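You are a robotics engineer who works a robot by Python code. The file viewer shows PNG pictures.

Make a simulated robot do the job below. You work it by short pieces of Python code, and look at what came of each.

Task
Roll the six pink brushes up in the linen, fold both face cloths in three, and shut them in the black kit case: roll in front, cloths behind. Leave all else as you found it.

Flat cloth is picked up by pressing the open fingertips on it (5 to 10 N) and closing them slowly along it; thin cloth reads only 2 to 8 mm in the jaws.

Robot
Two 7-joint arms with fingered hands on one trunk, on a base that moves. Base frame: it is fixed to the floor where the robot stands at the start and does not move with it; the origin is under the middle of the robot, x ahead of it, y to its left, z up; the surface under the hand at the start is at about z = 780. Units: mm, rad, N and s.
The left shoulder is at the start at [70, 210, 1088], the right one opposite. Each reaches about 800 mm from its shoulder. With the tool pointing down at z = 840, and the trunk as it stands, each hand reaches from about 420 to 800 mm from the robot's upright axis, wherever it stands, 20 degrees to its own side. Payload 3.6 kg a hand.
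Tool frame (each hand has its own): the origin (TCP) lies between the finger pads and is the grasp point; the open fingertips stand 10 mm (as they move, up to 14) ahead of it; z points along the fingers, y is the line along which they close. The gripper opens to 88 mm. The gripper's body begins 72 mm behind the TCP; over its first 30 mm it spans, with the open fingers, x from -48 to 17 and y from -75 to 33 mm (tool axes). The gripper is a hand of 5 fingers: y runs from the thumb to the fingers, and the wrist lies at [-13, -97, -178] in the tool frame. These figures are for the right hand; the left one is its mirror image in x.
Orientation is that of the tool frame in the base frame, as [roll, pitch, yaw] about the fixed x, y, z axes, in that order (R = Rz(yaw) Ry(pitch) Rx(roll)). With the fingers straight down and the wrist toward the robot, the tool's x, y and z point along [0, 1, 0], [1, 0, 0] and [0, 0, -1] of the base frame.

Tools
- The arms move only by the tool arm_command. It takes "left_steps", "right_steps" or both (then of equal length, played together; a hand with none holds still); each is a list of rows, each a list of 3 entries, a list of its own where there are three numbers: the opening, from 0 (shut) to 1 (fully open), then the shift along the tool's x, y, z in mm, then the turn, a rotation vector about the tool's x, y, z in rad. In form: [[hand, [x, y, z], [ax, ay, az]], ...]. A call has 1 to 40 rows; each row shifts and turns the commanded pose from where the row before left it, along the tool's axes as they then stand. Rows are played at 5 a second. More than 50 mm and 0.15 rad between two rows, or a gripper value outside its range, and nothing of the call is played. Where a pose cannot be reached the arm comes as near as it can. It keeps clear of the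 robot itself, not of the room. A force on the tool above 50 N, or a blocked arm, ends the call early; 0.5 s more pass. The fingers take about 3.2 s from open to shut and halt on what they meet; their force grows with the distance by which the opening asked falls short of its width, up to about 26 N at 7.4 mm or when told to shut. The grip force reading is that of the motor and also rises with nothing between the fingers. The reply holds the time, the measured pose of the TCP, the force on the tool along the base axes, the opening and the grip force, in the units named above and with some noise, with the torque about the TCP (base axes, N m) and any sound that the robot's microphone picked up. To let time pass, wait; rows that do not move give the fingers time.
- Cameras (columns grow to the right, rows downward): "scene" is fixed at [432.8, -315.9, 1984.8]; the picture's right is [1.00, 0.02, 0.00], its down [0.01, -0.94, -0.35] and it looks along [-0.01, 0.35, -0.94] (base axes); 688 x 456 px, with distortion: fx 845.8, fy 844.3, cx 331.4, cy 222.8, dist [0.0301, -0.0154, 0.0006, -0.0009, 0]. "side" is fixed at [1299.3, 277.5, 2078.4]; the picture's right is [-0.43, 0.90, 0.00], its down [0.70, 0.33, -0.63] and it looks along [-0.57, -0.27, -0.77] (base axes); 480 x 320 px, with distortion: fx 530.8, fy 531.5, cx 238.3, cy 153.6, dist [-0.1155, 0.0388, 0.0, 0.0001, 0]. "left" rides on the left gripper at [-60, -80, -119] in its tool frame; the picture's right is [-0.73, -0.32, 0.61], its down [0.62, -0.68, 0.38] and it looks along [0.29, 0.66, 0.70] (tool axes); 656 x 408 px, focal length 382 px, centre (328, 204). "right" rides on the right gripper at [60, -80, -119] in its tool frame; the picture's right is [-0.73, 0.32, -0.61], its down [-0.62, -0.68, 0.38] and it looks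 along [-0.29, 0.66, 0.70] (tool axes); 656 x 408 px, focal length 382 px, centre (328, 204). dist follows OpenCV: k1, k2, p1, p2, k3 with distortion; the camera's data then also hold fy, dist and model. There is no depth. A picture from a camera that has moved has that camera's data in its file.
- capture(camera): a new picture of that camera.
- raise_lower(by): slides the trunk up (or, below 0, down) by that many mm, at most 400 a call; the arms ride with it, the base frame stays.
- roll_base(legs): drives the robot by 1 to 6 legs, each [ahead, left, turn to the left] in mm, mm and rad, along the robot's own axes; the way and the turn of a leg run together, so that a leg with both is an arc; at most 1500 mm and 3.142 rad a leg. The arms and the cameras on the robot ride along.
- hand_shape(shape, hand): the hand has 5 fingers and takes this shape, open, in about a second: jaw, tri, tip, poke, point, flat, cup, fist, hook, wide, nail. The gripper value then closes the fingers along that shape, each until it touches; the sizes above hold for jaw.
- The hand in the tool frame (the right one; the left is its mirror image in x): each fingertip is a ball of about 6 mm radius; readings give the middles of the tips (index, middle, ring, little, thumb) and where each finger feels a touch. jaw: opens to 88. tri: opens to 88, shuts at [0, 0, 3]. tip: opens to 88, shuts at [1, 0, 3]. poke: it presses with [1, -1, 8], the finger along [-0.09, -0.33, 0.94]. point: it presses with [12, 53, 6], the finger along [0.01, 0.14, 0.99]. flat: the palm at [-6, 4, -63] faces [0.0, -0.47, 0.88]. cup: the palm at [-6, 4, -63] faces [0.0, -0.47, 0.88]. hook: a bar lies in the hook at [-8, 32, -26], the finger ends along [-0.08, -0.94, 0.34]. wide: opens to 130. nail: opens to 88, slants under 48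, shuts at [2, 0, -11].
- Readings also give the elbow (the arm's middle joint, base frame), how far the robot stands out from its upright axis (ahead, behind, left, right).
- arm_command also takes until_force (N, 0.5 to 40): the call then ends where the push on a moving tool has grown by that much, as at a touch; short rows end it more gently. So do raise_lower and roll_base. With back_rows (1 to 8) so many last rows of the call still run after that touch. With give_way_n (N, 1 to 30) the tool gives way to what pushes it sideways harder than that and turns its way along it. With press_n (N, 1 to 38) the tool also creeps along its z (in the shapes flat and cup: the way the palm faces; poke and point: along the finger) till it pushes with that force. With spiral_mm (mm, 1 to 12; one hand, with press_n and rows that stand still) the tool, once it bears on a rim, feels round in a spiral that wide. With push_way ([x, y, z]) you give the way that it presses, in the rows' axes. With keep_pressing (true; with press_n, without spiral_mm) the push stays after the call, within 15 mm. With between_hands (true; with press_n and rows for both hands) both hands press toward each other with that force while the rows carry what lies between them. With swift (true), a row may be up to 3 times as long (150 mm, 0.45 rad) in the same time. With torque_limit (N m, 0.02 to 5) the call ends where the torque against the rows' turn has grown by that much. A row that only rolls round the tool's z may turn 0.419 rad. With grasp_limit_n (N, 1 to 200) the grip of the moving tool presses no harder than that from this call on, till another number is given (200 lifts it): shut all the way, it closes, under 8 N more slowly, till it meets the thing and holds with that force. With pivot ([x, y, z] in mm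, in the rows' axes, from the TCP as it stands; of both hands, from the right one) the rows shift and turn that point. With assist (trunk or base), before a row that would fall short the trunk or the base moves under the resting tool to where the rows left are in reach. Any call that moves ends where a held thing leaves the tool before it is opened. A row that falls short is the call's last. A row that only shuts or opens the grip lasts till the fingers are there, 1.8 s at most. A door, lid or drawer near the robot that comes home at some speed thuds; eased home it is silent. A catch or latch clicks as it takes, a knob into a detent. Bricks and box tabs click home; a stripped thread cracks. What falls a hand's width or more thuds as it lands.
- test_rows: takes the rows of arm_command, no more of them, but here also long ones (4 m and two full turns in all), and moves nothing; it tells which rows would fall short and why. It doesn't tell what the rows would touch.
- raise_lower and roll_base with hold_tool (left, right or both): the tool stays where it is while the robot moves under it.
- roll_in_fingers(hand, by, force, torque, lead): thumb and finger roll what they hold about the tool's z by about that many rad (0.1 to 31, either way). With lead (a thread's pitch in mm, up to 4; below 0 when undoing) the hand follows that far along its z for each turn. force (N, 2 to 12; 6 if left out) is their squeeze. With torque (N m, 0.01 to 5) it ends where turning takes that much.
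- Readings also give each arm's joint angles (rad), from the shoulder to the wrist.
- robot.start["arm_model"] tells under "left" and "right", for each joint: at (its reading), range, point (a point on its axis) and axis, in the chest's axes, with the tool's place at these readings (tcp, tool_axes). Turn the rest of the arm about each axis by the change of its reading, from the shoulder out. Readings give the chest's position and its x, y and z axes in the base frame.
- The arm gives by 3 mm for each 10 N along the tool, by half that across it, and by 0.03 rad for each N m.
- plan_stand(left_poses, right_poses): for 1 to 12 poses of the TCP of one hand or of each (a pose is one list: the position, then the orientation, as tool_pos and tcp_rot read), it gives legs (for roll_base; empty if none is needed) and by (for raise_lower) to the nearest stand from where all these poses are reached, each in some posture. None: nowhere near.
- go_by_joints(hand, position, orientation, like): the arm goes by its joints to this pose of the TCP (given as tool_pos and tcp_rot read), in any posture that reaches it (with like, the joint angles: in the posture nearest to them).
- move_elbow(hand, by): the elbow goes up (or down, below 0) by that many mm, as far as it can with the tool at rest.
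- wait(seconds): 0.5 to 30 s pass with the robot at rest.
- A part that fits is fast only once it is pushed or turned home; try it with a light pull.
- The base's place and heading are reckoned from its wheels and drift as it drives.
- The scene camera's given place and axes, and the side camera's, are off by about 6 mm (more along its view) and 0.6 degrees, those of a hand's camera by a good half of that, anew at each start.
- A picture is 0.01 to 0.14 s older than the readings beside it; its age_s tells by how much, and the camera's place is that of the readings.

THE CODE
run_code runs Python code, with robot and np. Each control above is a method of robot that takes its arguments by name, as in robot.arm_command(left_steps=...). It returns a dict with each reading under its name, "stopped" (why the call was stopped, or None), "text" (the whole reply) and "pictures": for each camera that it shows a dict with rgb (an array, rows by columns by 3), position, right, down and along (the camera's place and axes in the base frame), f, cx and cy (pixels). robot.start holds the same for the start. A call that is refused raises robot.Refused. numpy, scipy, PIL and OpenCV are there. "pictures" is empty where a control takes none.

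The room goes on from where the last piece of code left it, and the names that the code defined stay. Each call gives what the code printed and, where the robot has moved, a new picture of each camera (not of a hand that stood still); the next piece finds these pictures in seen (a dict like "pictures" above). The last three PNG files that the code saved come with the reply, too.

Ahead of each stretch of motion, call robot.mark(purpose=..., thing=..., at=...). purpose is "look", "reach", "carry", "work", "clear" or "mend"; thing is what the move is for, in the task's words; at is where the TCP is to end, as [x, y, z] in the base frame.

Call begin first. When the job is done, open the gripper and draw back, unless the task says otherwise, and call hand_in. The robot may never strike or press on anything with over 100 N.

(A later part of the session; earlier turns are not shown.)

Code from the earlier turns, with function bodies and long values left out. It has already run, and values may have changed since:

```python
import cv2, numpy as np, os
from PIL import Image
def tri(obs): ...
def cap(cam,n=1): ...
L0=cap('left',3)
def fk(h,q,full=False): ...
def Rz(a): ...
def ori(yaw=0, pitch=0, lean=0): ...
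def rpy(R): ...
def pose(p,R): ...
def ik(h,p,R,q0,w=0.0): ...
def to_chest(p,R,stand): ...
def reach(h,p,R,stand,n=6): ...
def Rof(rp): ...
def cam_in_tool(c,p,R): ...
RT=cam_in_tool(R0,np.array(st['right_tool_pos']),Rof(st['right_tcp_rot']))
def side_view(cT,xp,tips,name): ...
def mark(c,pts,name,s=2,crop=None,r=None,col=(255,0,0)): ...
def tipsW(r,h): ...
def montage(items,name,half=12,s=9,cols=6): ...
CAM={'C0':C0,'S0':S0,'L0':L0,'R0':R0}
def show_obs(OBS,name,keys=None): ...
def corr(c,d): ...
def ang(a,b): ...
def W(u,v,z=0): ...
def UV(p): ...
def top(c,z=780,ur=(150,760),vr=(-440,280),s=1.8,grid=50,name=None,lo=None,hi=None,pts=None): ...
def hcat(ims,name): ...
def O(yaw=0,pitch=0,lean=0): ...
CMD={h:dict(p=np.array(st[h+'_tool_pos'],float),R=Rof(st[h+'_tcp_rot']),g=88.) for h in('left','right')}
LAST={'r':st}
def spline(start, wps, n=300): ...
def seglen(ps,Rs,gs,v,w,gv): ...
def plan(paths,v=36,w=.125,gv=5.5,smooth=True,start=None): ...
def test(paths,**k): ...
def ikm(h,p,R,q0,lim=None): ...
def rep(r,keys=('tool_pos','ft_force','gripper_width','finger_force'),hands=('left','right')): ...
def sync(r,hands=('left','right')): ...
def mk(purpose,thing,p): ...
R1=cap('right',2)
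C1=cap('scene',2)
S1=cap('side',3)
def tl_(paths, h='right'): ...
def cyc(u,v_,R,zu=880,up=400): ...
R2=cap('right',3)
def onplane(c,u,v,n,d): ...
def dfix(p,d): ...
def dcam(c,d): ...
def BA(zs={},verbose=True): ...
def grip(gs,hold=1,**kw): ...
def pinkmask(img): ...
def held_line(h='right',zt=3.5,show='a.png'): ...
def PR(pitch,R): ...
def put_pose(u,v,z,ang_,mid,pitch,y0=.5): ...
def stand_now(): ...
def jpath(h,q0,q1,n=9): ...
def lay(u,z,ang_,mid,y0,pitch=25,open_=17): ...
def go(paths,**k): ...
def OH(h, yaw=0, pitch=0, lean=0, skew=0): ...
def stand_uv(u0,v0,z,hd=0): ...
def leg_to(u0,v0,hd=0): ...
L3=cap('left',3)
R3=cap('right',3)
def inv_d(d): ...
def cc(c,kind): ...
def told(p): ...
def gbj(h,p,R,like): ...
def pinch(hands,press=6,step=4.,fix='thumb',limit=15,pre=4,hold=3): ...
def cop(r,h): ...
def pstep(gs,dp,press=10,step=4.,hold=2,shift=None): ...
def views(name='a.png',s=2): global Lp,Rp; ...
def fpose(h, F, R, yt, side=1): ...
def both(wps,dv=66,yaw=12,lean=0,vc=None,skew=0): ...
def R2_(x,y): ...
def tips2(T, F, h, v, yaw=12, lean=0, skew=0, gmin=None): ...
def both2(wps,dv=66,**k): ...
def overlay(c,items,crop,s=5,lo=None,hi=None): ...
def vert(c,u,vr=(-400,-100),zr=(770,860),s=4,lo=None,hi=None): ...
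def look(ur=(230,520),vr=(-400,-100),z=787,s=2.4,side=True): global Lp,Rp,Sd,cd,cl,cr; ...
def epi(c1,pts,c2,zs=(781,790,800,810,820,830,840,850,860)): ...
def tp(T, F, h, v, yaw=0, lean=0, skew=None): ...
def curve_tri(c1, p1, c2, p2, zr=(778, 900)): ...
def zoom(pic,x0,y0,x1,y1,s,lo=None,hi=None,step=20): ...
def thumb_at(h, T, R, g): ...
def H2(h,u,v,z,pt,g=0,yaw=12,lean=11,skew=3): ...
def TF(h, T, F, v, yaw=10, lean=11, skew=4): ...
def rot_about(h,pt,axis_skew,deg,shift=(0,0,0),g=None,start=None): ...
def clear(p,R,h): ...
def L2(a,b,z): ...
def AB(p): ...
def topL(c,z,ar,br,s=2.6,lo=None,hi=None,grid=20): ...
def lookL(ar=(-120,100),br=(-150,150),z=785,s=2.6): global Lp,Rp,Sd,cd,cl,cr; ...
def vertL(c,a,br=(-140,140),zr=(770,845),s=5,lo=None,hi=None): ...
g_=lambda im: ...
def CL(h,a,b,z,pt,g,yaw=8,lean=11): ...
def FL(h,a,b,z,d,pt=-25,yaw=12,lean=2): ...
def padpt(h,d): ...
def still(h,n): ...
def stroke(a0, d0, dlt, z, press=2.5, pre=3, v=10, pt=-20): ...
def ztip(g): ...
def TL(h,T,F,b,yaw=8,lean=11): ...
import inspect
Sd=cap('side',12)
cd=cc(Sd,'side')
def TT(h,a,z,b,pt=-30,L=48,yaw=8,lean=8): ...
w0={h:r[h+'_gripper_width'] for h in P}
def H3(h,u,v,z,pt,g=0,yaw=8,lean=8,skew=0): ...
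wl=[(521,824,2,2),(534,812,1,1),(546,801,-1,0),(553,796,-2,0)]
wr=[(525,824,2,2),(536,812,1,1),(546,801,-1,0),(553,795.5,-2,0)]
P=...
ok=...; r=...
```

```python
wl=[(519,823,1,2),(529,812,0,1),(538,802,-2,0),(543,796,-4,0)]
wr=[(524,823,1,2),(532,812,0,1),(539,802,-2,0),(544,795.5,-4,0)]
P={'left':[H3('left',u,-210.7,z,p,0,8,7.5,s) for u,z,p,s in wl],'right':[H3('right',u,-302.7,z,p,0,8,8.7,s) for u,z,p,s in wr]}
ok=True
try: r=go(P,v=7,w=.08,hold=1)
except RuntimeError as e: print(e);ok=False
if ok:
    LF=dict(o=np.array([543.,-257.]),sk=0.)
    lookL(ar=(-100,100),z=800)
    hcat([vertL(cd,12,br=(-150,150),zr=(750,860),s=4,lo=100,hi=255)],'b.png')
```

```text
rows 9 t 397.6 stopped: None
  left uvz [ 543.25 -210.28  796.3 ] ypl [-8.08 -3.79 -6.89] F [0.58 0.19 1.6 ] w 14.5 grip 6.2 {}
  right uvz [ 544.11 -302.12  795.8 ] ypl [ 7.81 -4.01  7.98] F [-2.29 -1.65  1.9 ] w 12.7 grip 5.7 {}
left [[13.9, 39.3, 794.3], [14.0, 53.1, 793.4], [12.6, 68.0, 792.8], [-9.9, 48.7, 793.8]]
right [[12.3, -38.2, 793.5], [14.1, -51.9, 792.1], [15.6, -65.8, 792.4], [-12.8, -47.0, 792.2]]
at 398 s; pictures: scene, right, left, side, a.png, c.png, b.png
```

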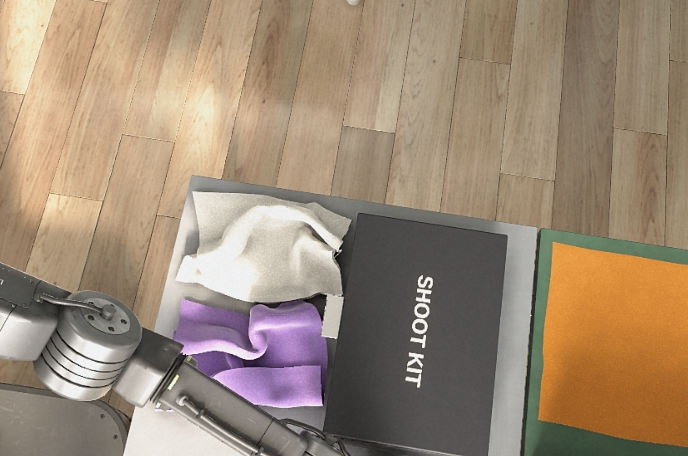

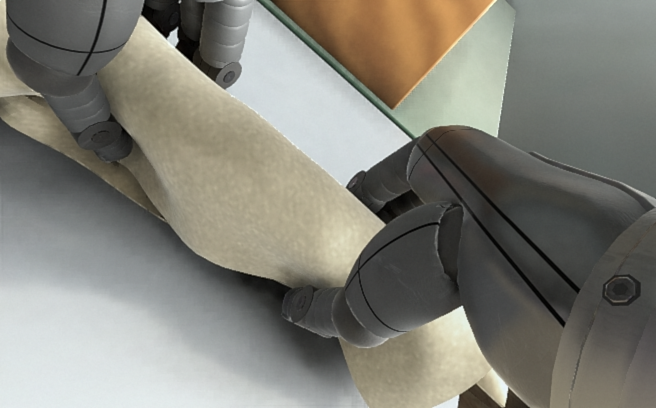

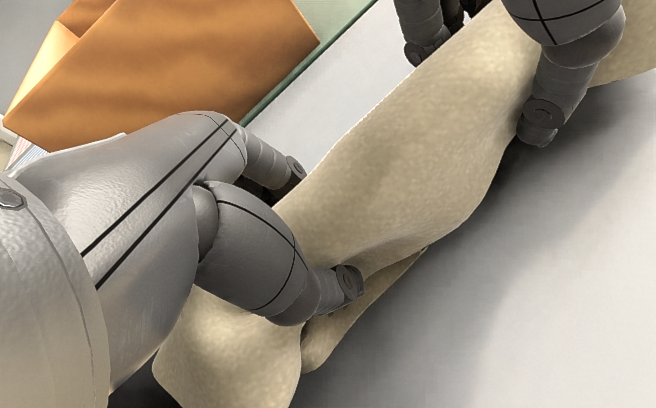

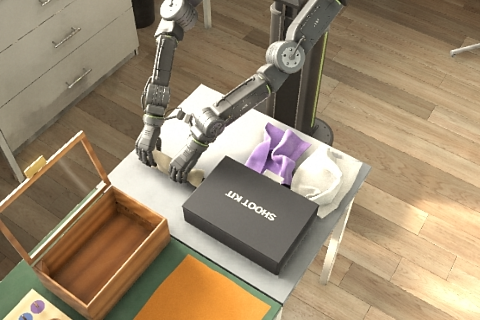

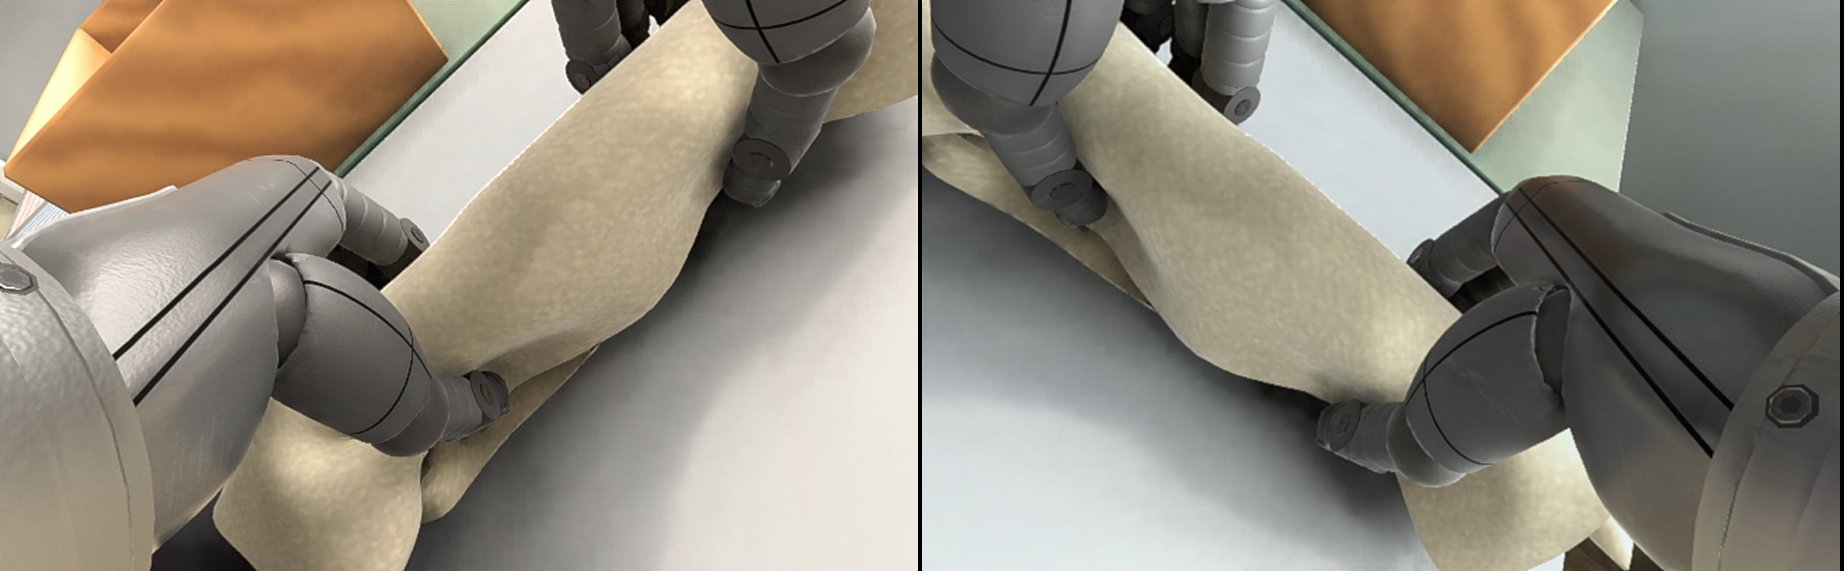

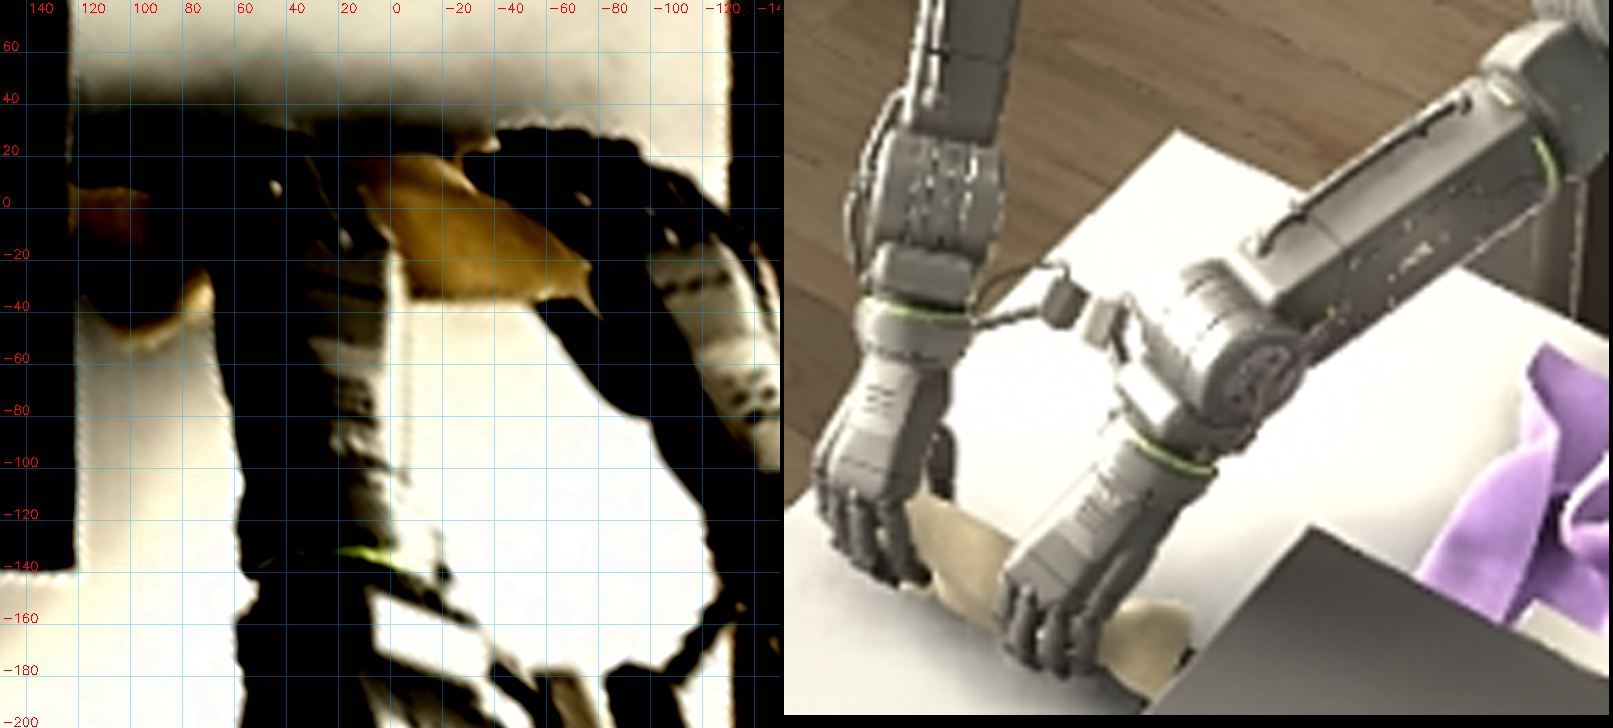

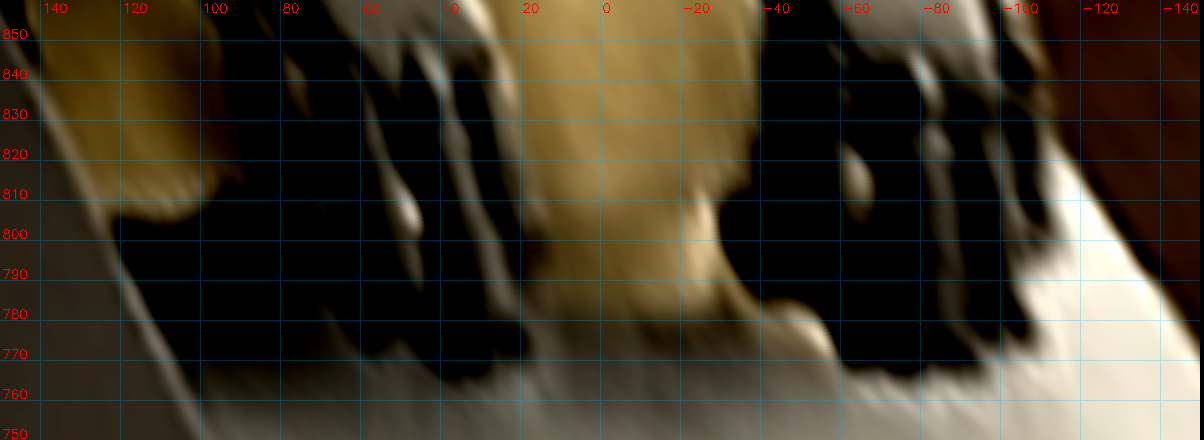

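```python
sync(LAST['r'])
CMD['left']['g']=14;CMD['right']['g']=13
P={'left':[H3('left',542,-210.5,798,-4,30,8,7.5),H3('left',540,-210.5,801,-4,62,8,7.5),H3('left',537,-208,828,-4,74,8,7.5),H3('left',525,-200,862,-4,74,8,6)],
   'right':[H3('right',543,-302.5,797.5,-4,30,8,8.7),H3('right',541,-302.5,800.5,-4,62,8,8.7),H3('right',538,-305,828,-4,74,8,8.7),H3('right',525,-312,862,-4,74,8,6)]}
mk('clear','linen',P['right'][-1][0])
ok=True
try: r=go(P,v=[5,5,12,16],w=.08,gv=5,hold=1)
except RuntimeError as e: print(e);ok=False
lookL(ar=(-100,100),z=800)
hcat([topL(cd,795,(-100,100),(-150,150),2.6,lo=140,hi=255),cv2.resize(Sd['rgb'][80:200,110:260],None,fx=5,fy=5,interpolation=cv2.INTER_CUBIC)],'c.png')
```

```text
rows 16 t 403.0 stopped: None
  left uvz [ 524.14 -200.54  861.5 ] ypl [-8.1  -4.03 -5.28] F [ 0.42 -0.14 -0.5 ] w 74.3 grip 0.0 {}
  right uvz [ 524.8  -312.41  861.1 ] ypl [ 7.77 -4.08  5.92] F [ 0.2  -0.68 -0.9 ] w 76.1 grip 0.0 {}
left [[23.0, 45.2, 861.3], [25.4, 60.0, 860.8], [27.3, 73.3, 861.8], [-61.3, 62.3, 855.0]]
right [[23.9, -44.2, 861.2], [25.7, -58.2, 859.8], [28.1, -74.0, 861.2], [-60.1, -60.7, 855.2]]
at 403 s; pictures: scene, right, left, side, a.png, b.png, c.png
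```

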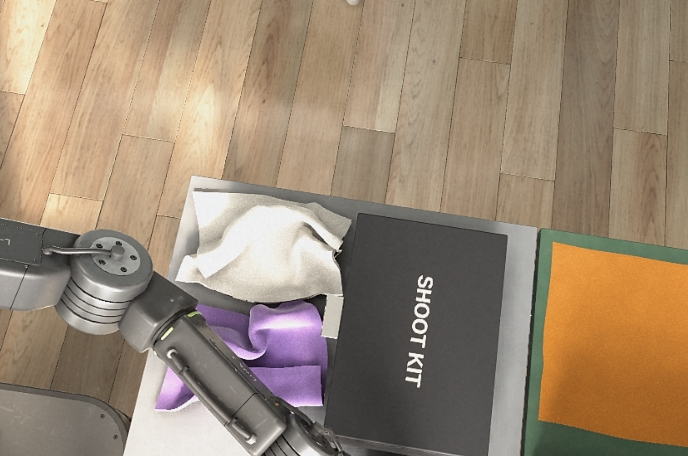

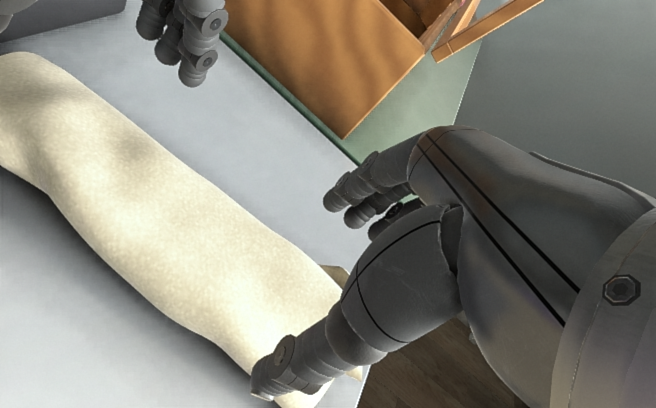

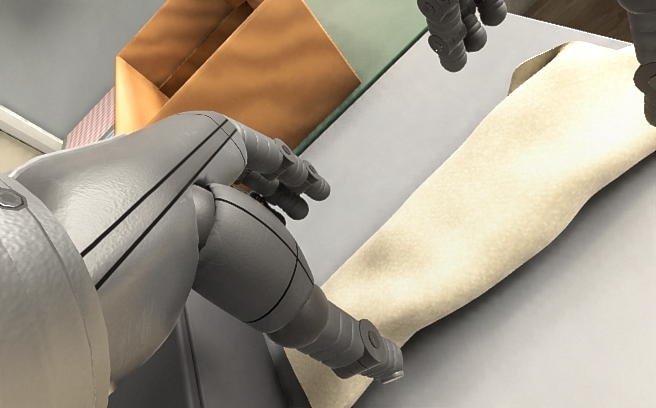

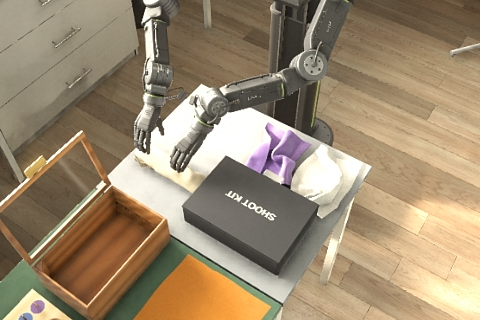

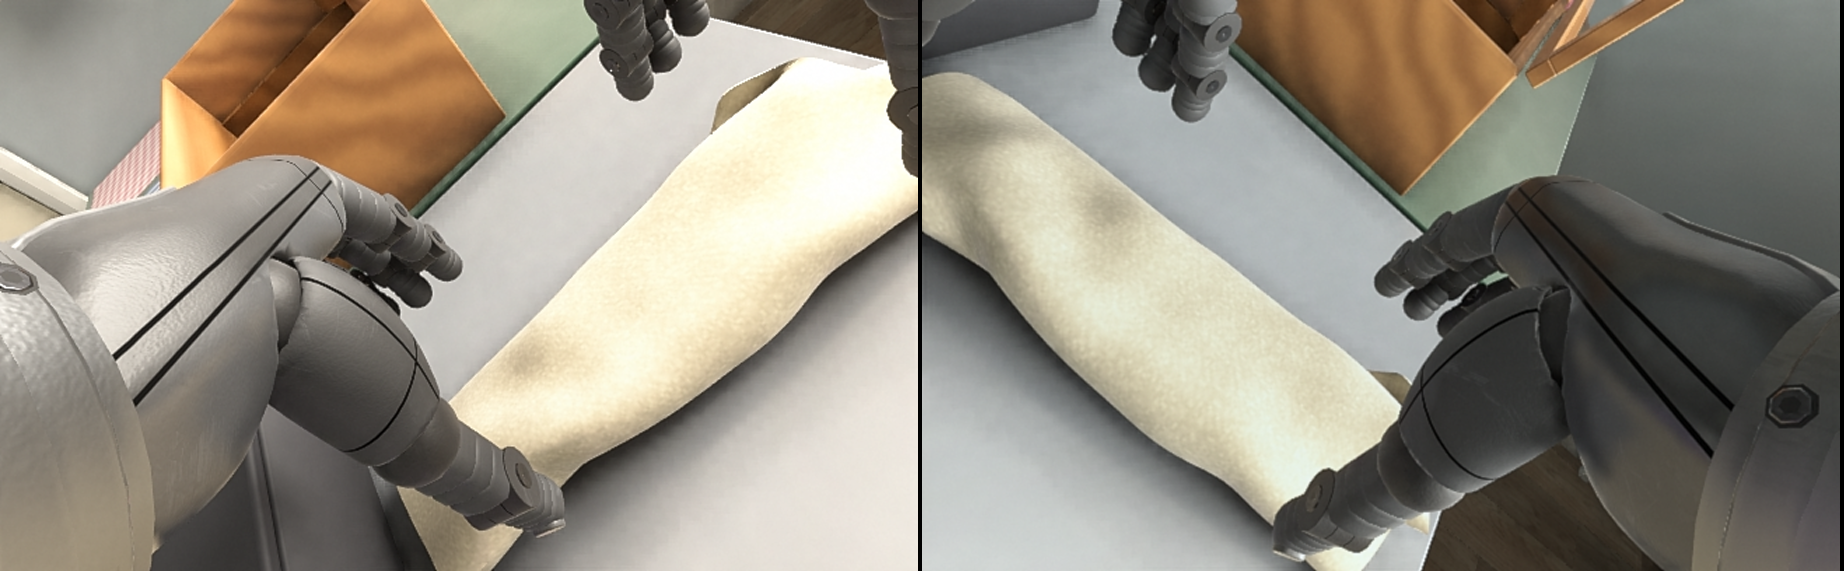

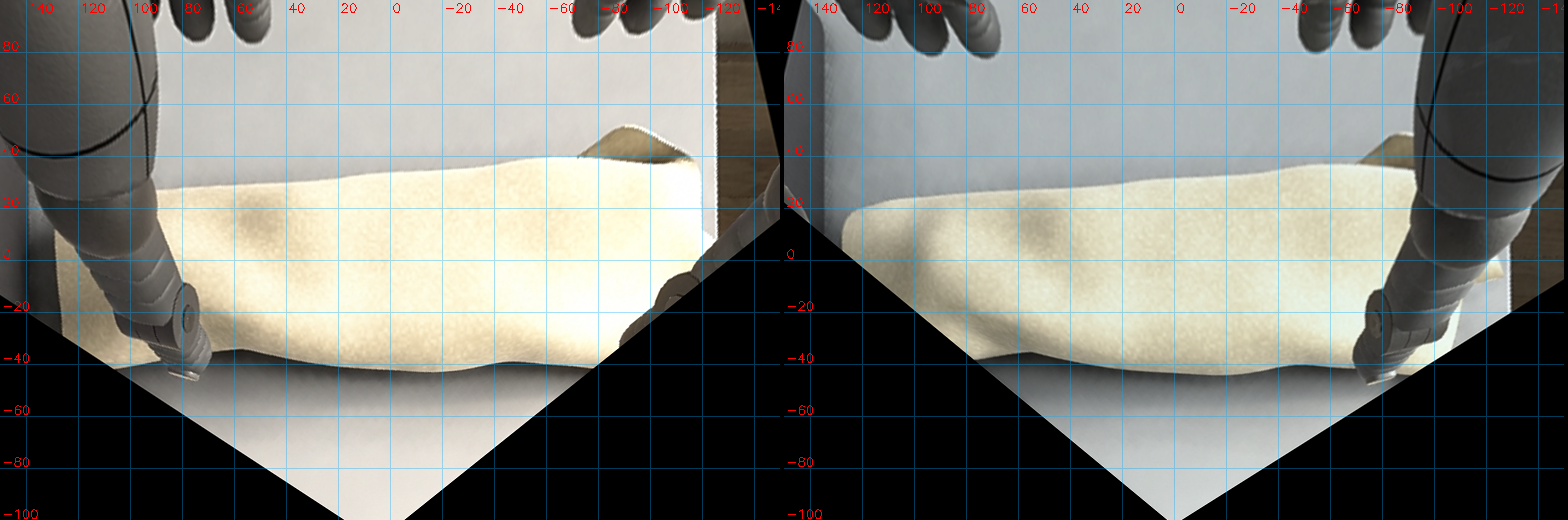

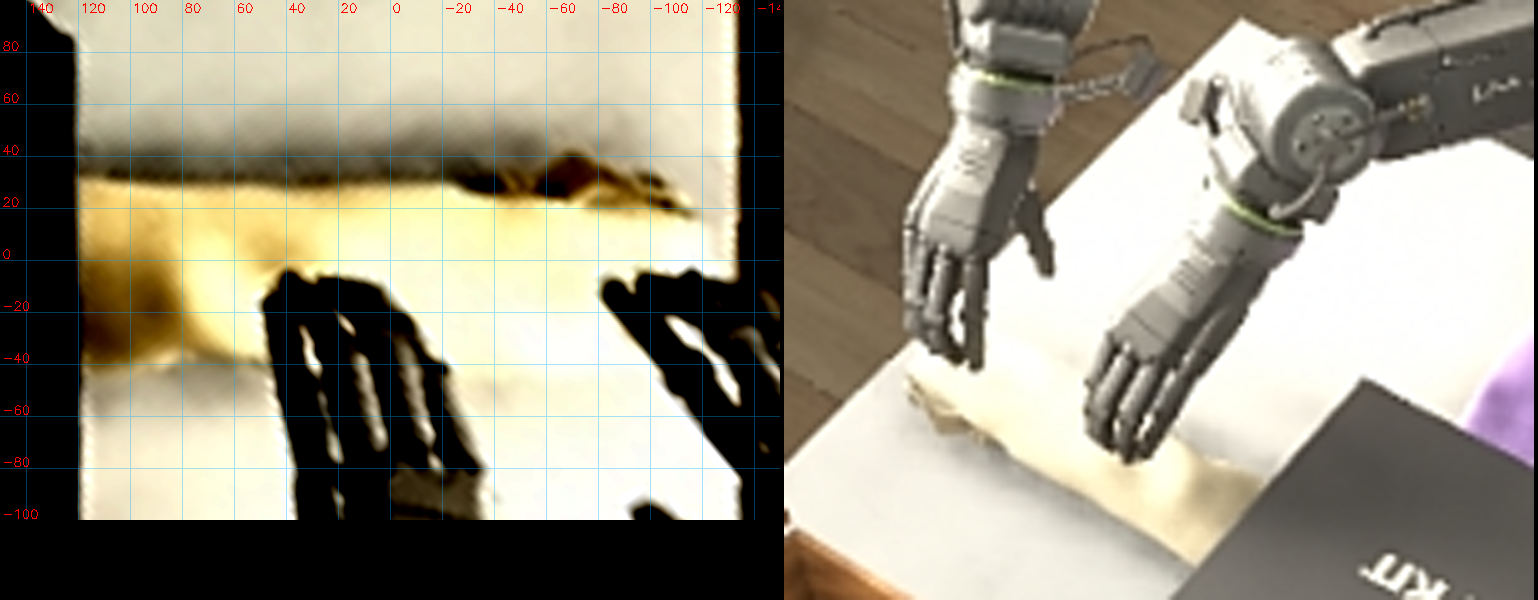

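```python
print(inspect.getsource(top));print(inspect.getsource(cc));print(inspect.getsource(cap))
Sc=cap('scene',8);cs=cc(Sc,'scene');Sd=cap('side',10);cd=cc(Sd,'side')
top(cs,788,(150,480),(-150,280),2.6,20,'a.png')
top(cd,788,(150,480),(-150,280),2.6,20,'b.png')
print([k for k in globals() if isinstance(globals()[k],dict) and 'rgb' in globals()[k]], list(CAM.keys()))
```

```text
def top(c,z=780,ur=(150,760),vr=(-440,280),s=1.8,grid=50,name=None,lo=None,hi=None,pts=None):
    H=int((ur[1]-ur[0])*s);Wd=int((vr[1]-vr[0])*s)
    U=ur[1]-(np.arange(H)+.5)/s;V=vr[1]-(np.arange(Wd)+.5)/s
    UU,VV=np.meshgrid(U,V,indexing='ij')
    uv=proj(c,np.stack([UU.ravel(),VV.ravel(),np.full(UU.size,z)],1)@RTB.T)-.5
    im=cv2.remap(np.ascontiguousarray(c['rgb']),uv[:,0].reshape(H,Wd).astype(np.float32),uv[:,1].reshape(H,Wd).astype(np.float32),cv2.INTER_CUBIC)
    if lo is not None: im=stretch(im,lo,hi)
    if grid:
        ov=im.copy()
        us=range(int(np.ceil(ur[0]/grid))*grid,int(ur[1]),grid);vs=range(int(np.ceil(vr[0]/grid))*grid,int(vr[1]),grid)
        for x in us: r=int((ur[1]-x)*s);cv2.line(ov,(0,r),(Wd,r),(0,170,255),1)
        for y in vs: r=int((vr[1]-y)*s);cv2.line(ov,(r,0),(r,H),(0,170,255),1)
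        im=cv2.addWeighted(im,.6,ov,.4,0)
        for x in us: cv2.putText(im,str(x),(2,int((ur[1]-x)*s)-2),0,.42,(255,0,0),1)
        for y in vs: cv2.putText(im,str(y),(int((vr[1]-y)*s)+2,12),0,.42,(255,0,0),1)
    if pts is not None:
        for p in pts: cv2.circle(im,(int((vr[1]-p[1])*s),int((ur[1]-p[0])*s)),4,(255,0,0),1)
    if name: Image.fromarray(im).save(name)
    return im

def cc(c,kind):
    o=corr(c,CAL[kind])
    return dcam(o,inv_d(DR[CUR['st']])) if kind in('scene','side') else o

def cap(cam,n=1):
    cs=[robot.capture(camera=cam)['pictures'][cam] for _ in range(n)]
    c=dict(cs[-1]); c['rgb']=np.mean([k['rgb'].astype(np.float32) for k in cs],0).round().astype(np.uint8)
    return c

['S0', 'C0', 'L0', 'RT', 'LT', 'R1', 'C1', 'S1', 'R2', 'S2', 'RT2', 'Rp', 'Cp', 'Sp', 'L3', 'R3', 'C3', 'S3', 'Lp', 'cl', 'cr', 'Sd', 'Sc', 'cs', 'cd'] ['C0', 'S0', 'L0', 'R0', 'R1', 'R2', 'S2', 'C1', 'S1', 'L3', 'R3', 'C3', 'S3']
at 403 s; pictures: a.png, b.png
```

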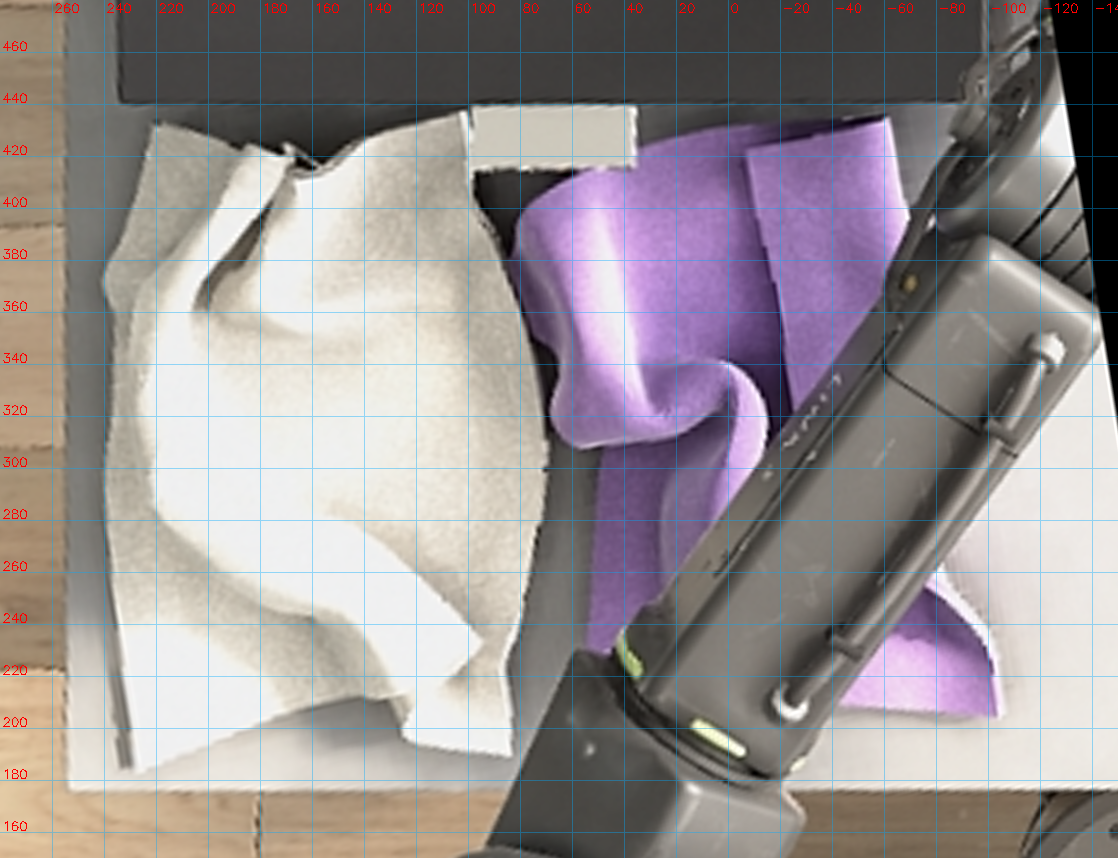

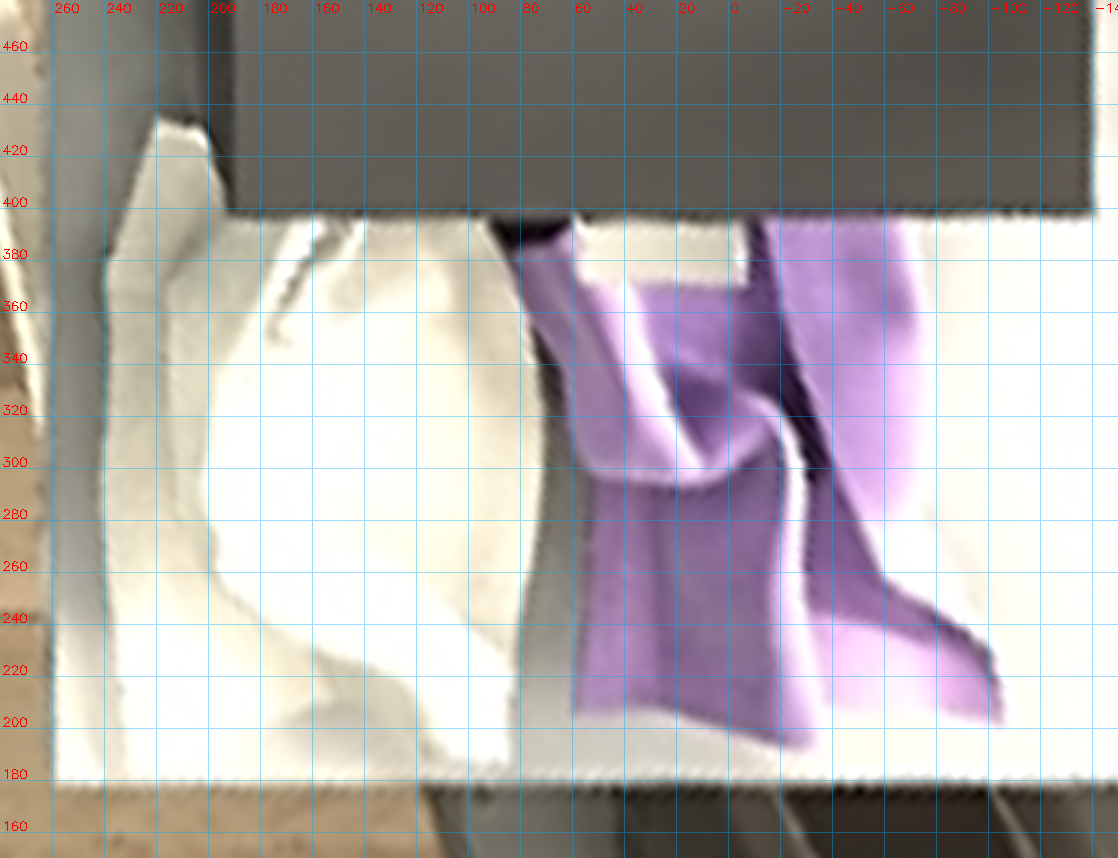

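```python
for k in ['C0','C1','C3','Cp','S0','S1','S3','L0','L3','R1','R2','R3','RT','LT','RT2']:
    c=globals()[k];print(k,c['rgb'].shape,np.round(c['position']))
hcat([cv2.resize(C1['rgb'][170:430,140:370],None,fx=4,fy=4,interpolation=cv2.INTER_LANCZOS4),cv2.resize(S1['rgb'][110:230,230:380],None,fx=6,fy=6,interpolation=cv2.INTER_LANCZOS4)],'a.png')
Image.fromarray(np.vstack([np.hstack([L0['rgb'],L3['rgb'],R1['rgb']]),np.hstack([R2['rgb'],R3['rgb'],RT['rgb'] if RT['rgb'].shape==R1['rgb'].shape else R1['rgb']])])).save('b.png')
```

```text
C0 (456, 688, 3) [ 433. -316. 1985.]
C1 (456, 688, 3) [ 433. -316. 1985.]
C3 (456, 688, 3) [ 433. -316. 1985.]
Cp (456, 688, 3) [ 433. -316. 1985.]
S0 (320, 480, 3) [1299.  278. 2078.]
S1 (320, 480, 3) [1299.  278. 2078.]
S3 (320, 480, 3) [1299.  278. 2078.]
L0 (408, 656, 3) [ 371.  107. 1173.]
L3 (408, 656, 3) [ 186. -174. 1298.]
R1 (408, 656, 3) [ 460.   -3. 1278.]
R2 (408, 656, 3) [ 496. -367.  981.]
R3 (408, 656, 3) [ 342. -321. 1007.]
RT (408, 656, 3) [  60.  -80. -119.]
LT (408, 656, 3) [ -59.  -79. -121.]
RT2 (408, 656, 3) [  60.  -82. -123.]
at 403 s; pictures: a.png, b.png
```

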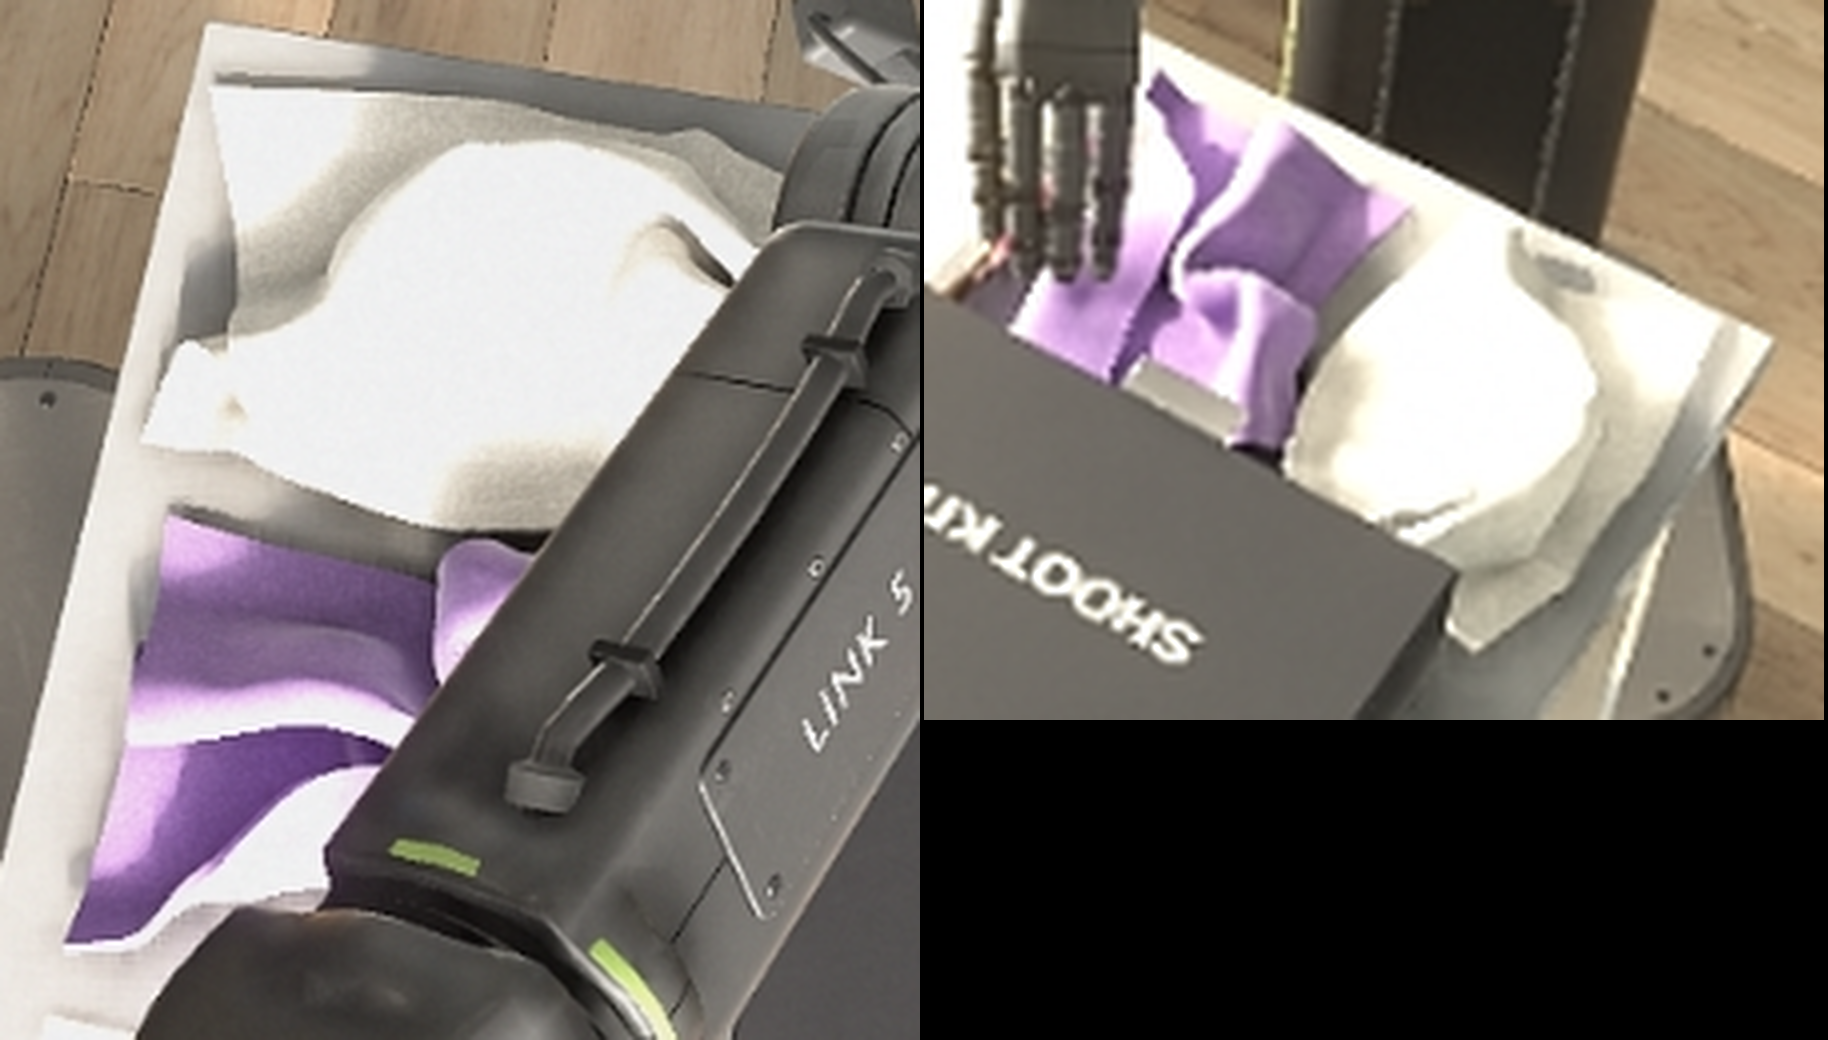

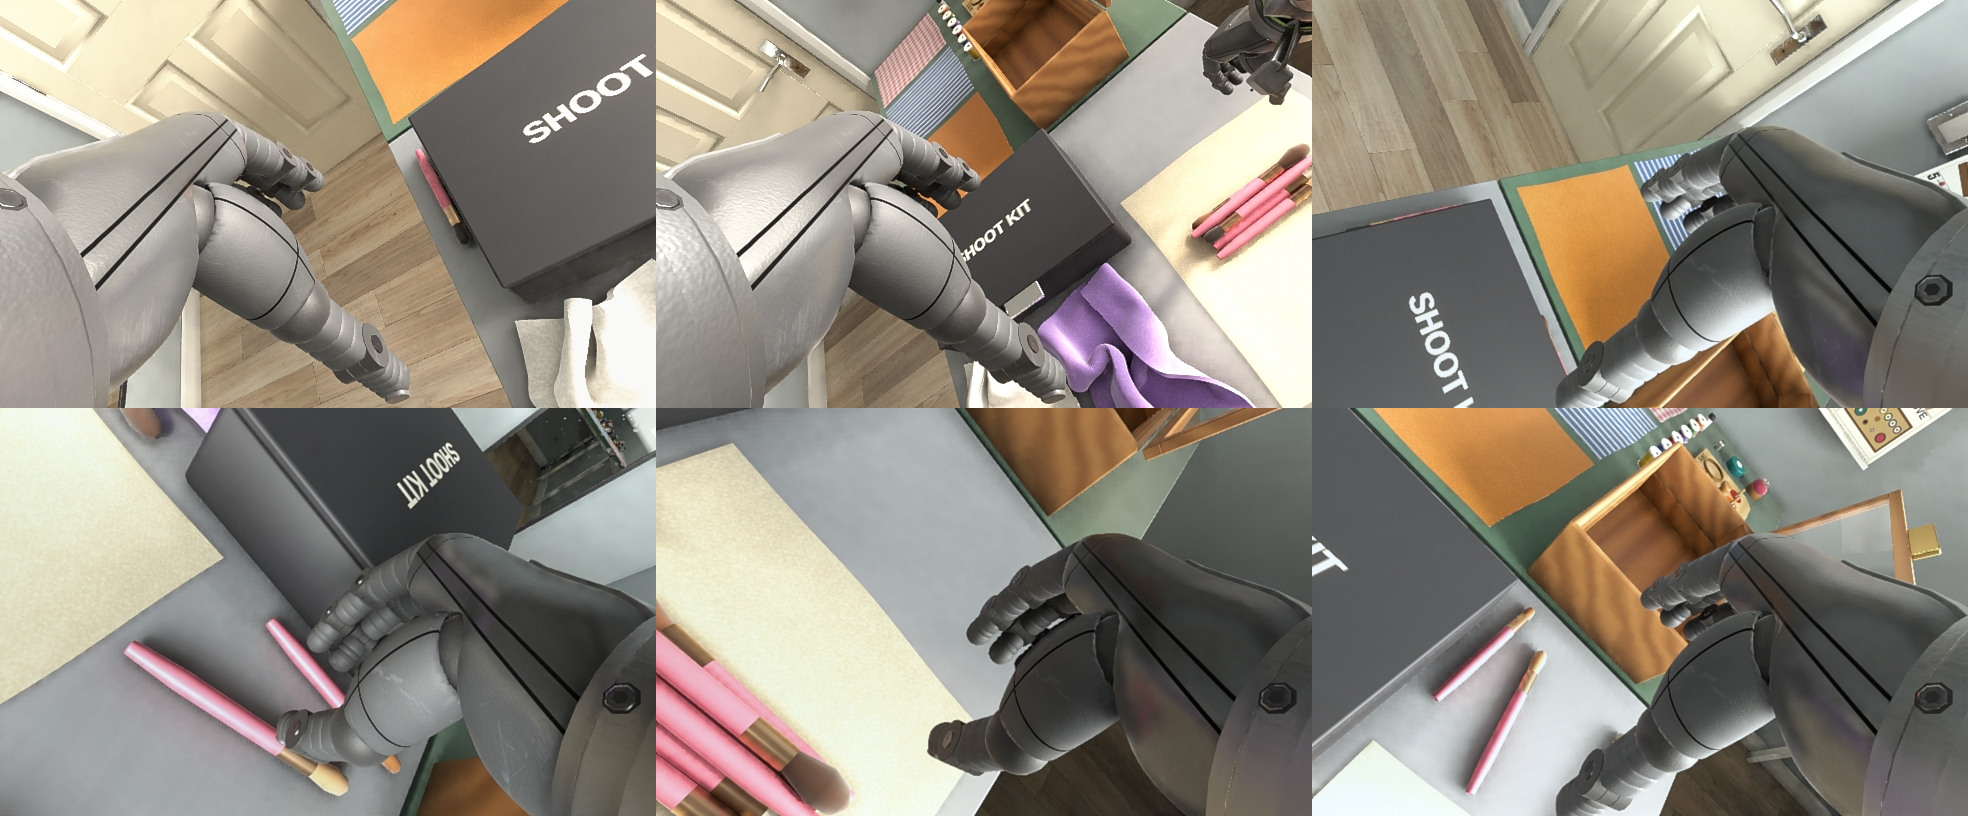

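```python
ims=[]
for k in ['C0','C3','Cp']:
    c=globals()[k];ims.append(cv2.resize(c['rgb'][170:430,140:370],None,fx=2.6,fy=2.6,interpolation=cv2.INTER_LANCZOS4))
hcat(ims,'a.png')
Image.fromarray(cv2.resize(L3['rgb'][240:408,290:620],None,fx=5,fy=5,interpolation=cv2.INTER_LANCZOS4)).save('b.png')
```

```text
at 403 s; pictures: a.png, b.png
```

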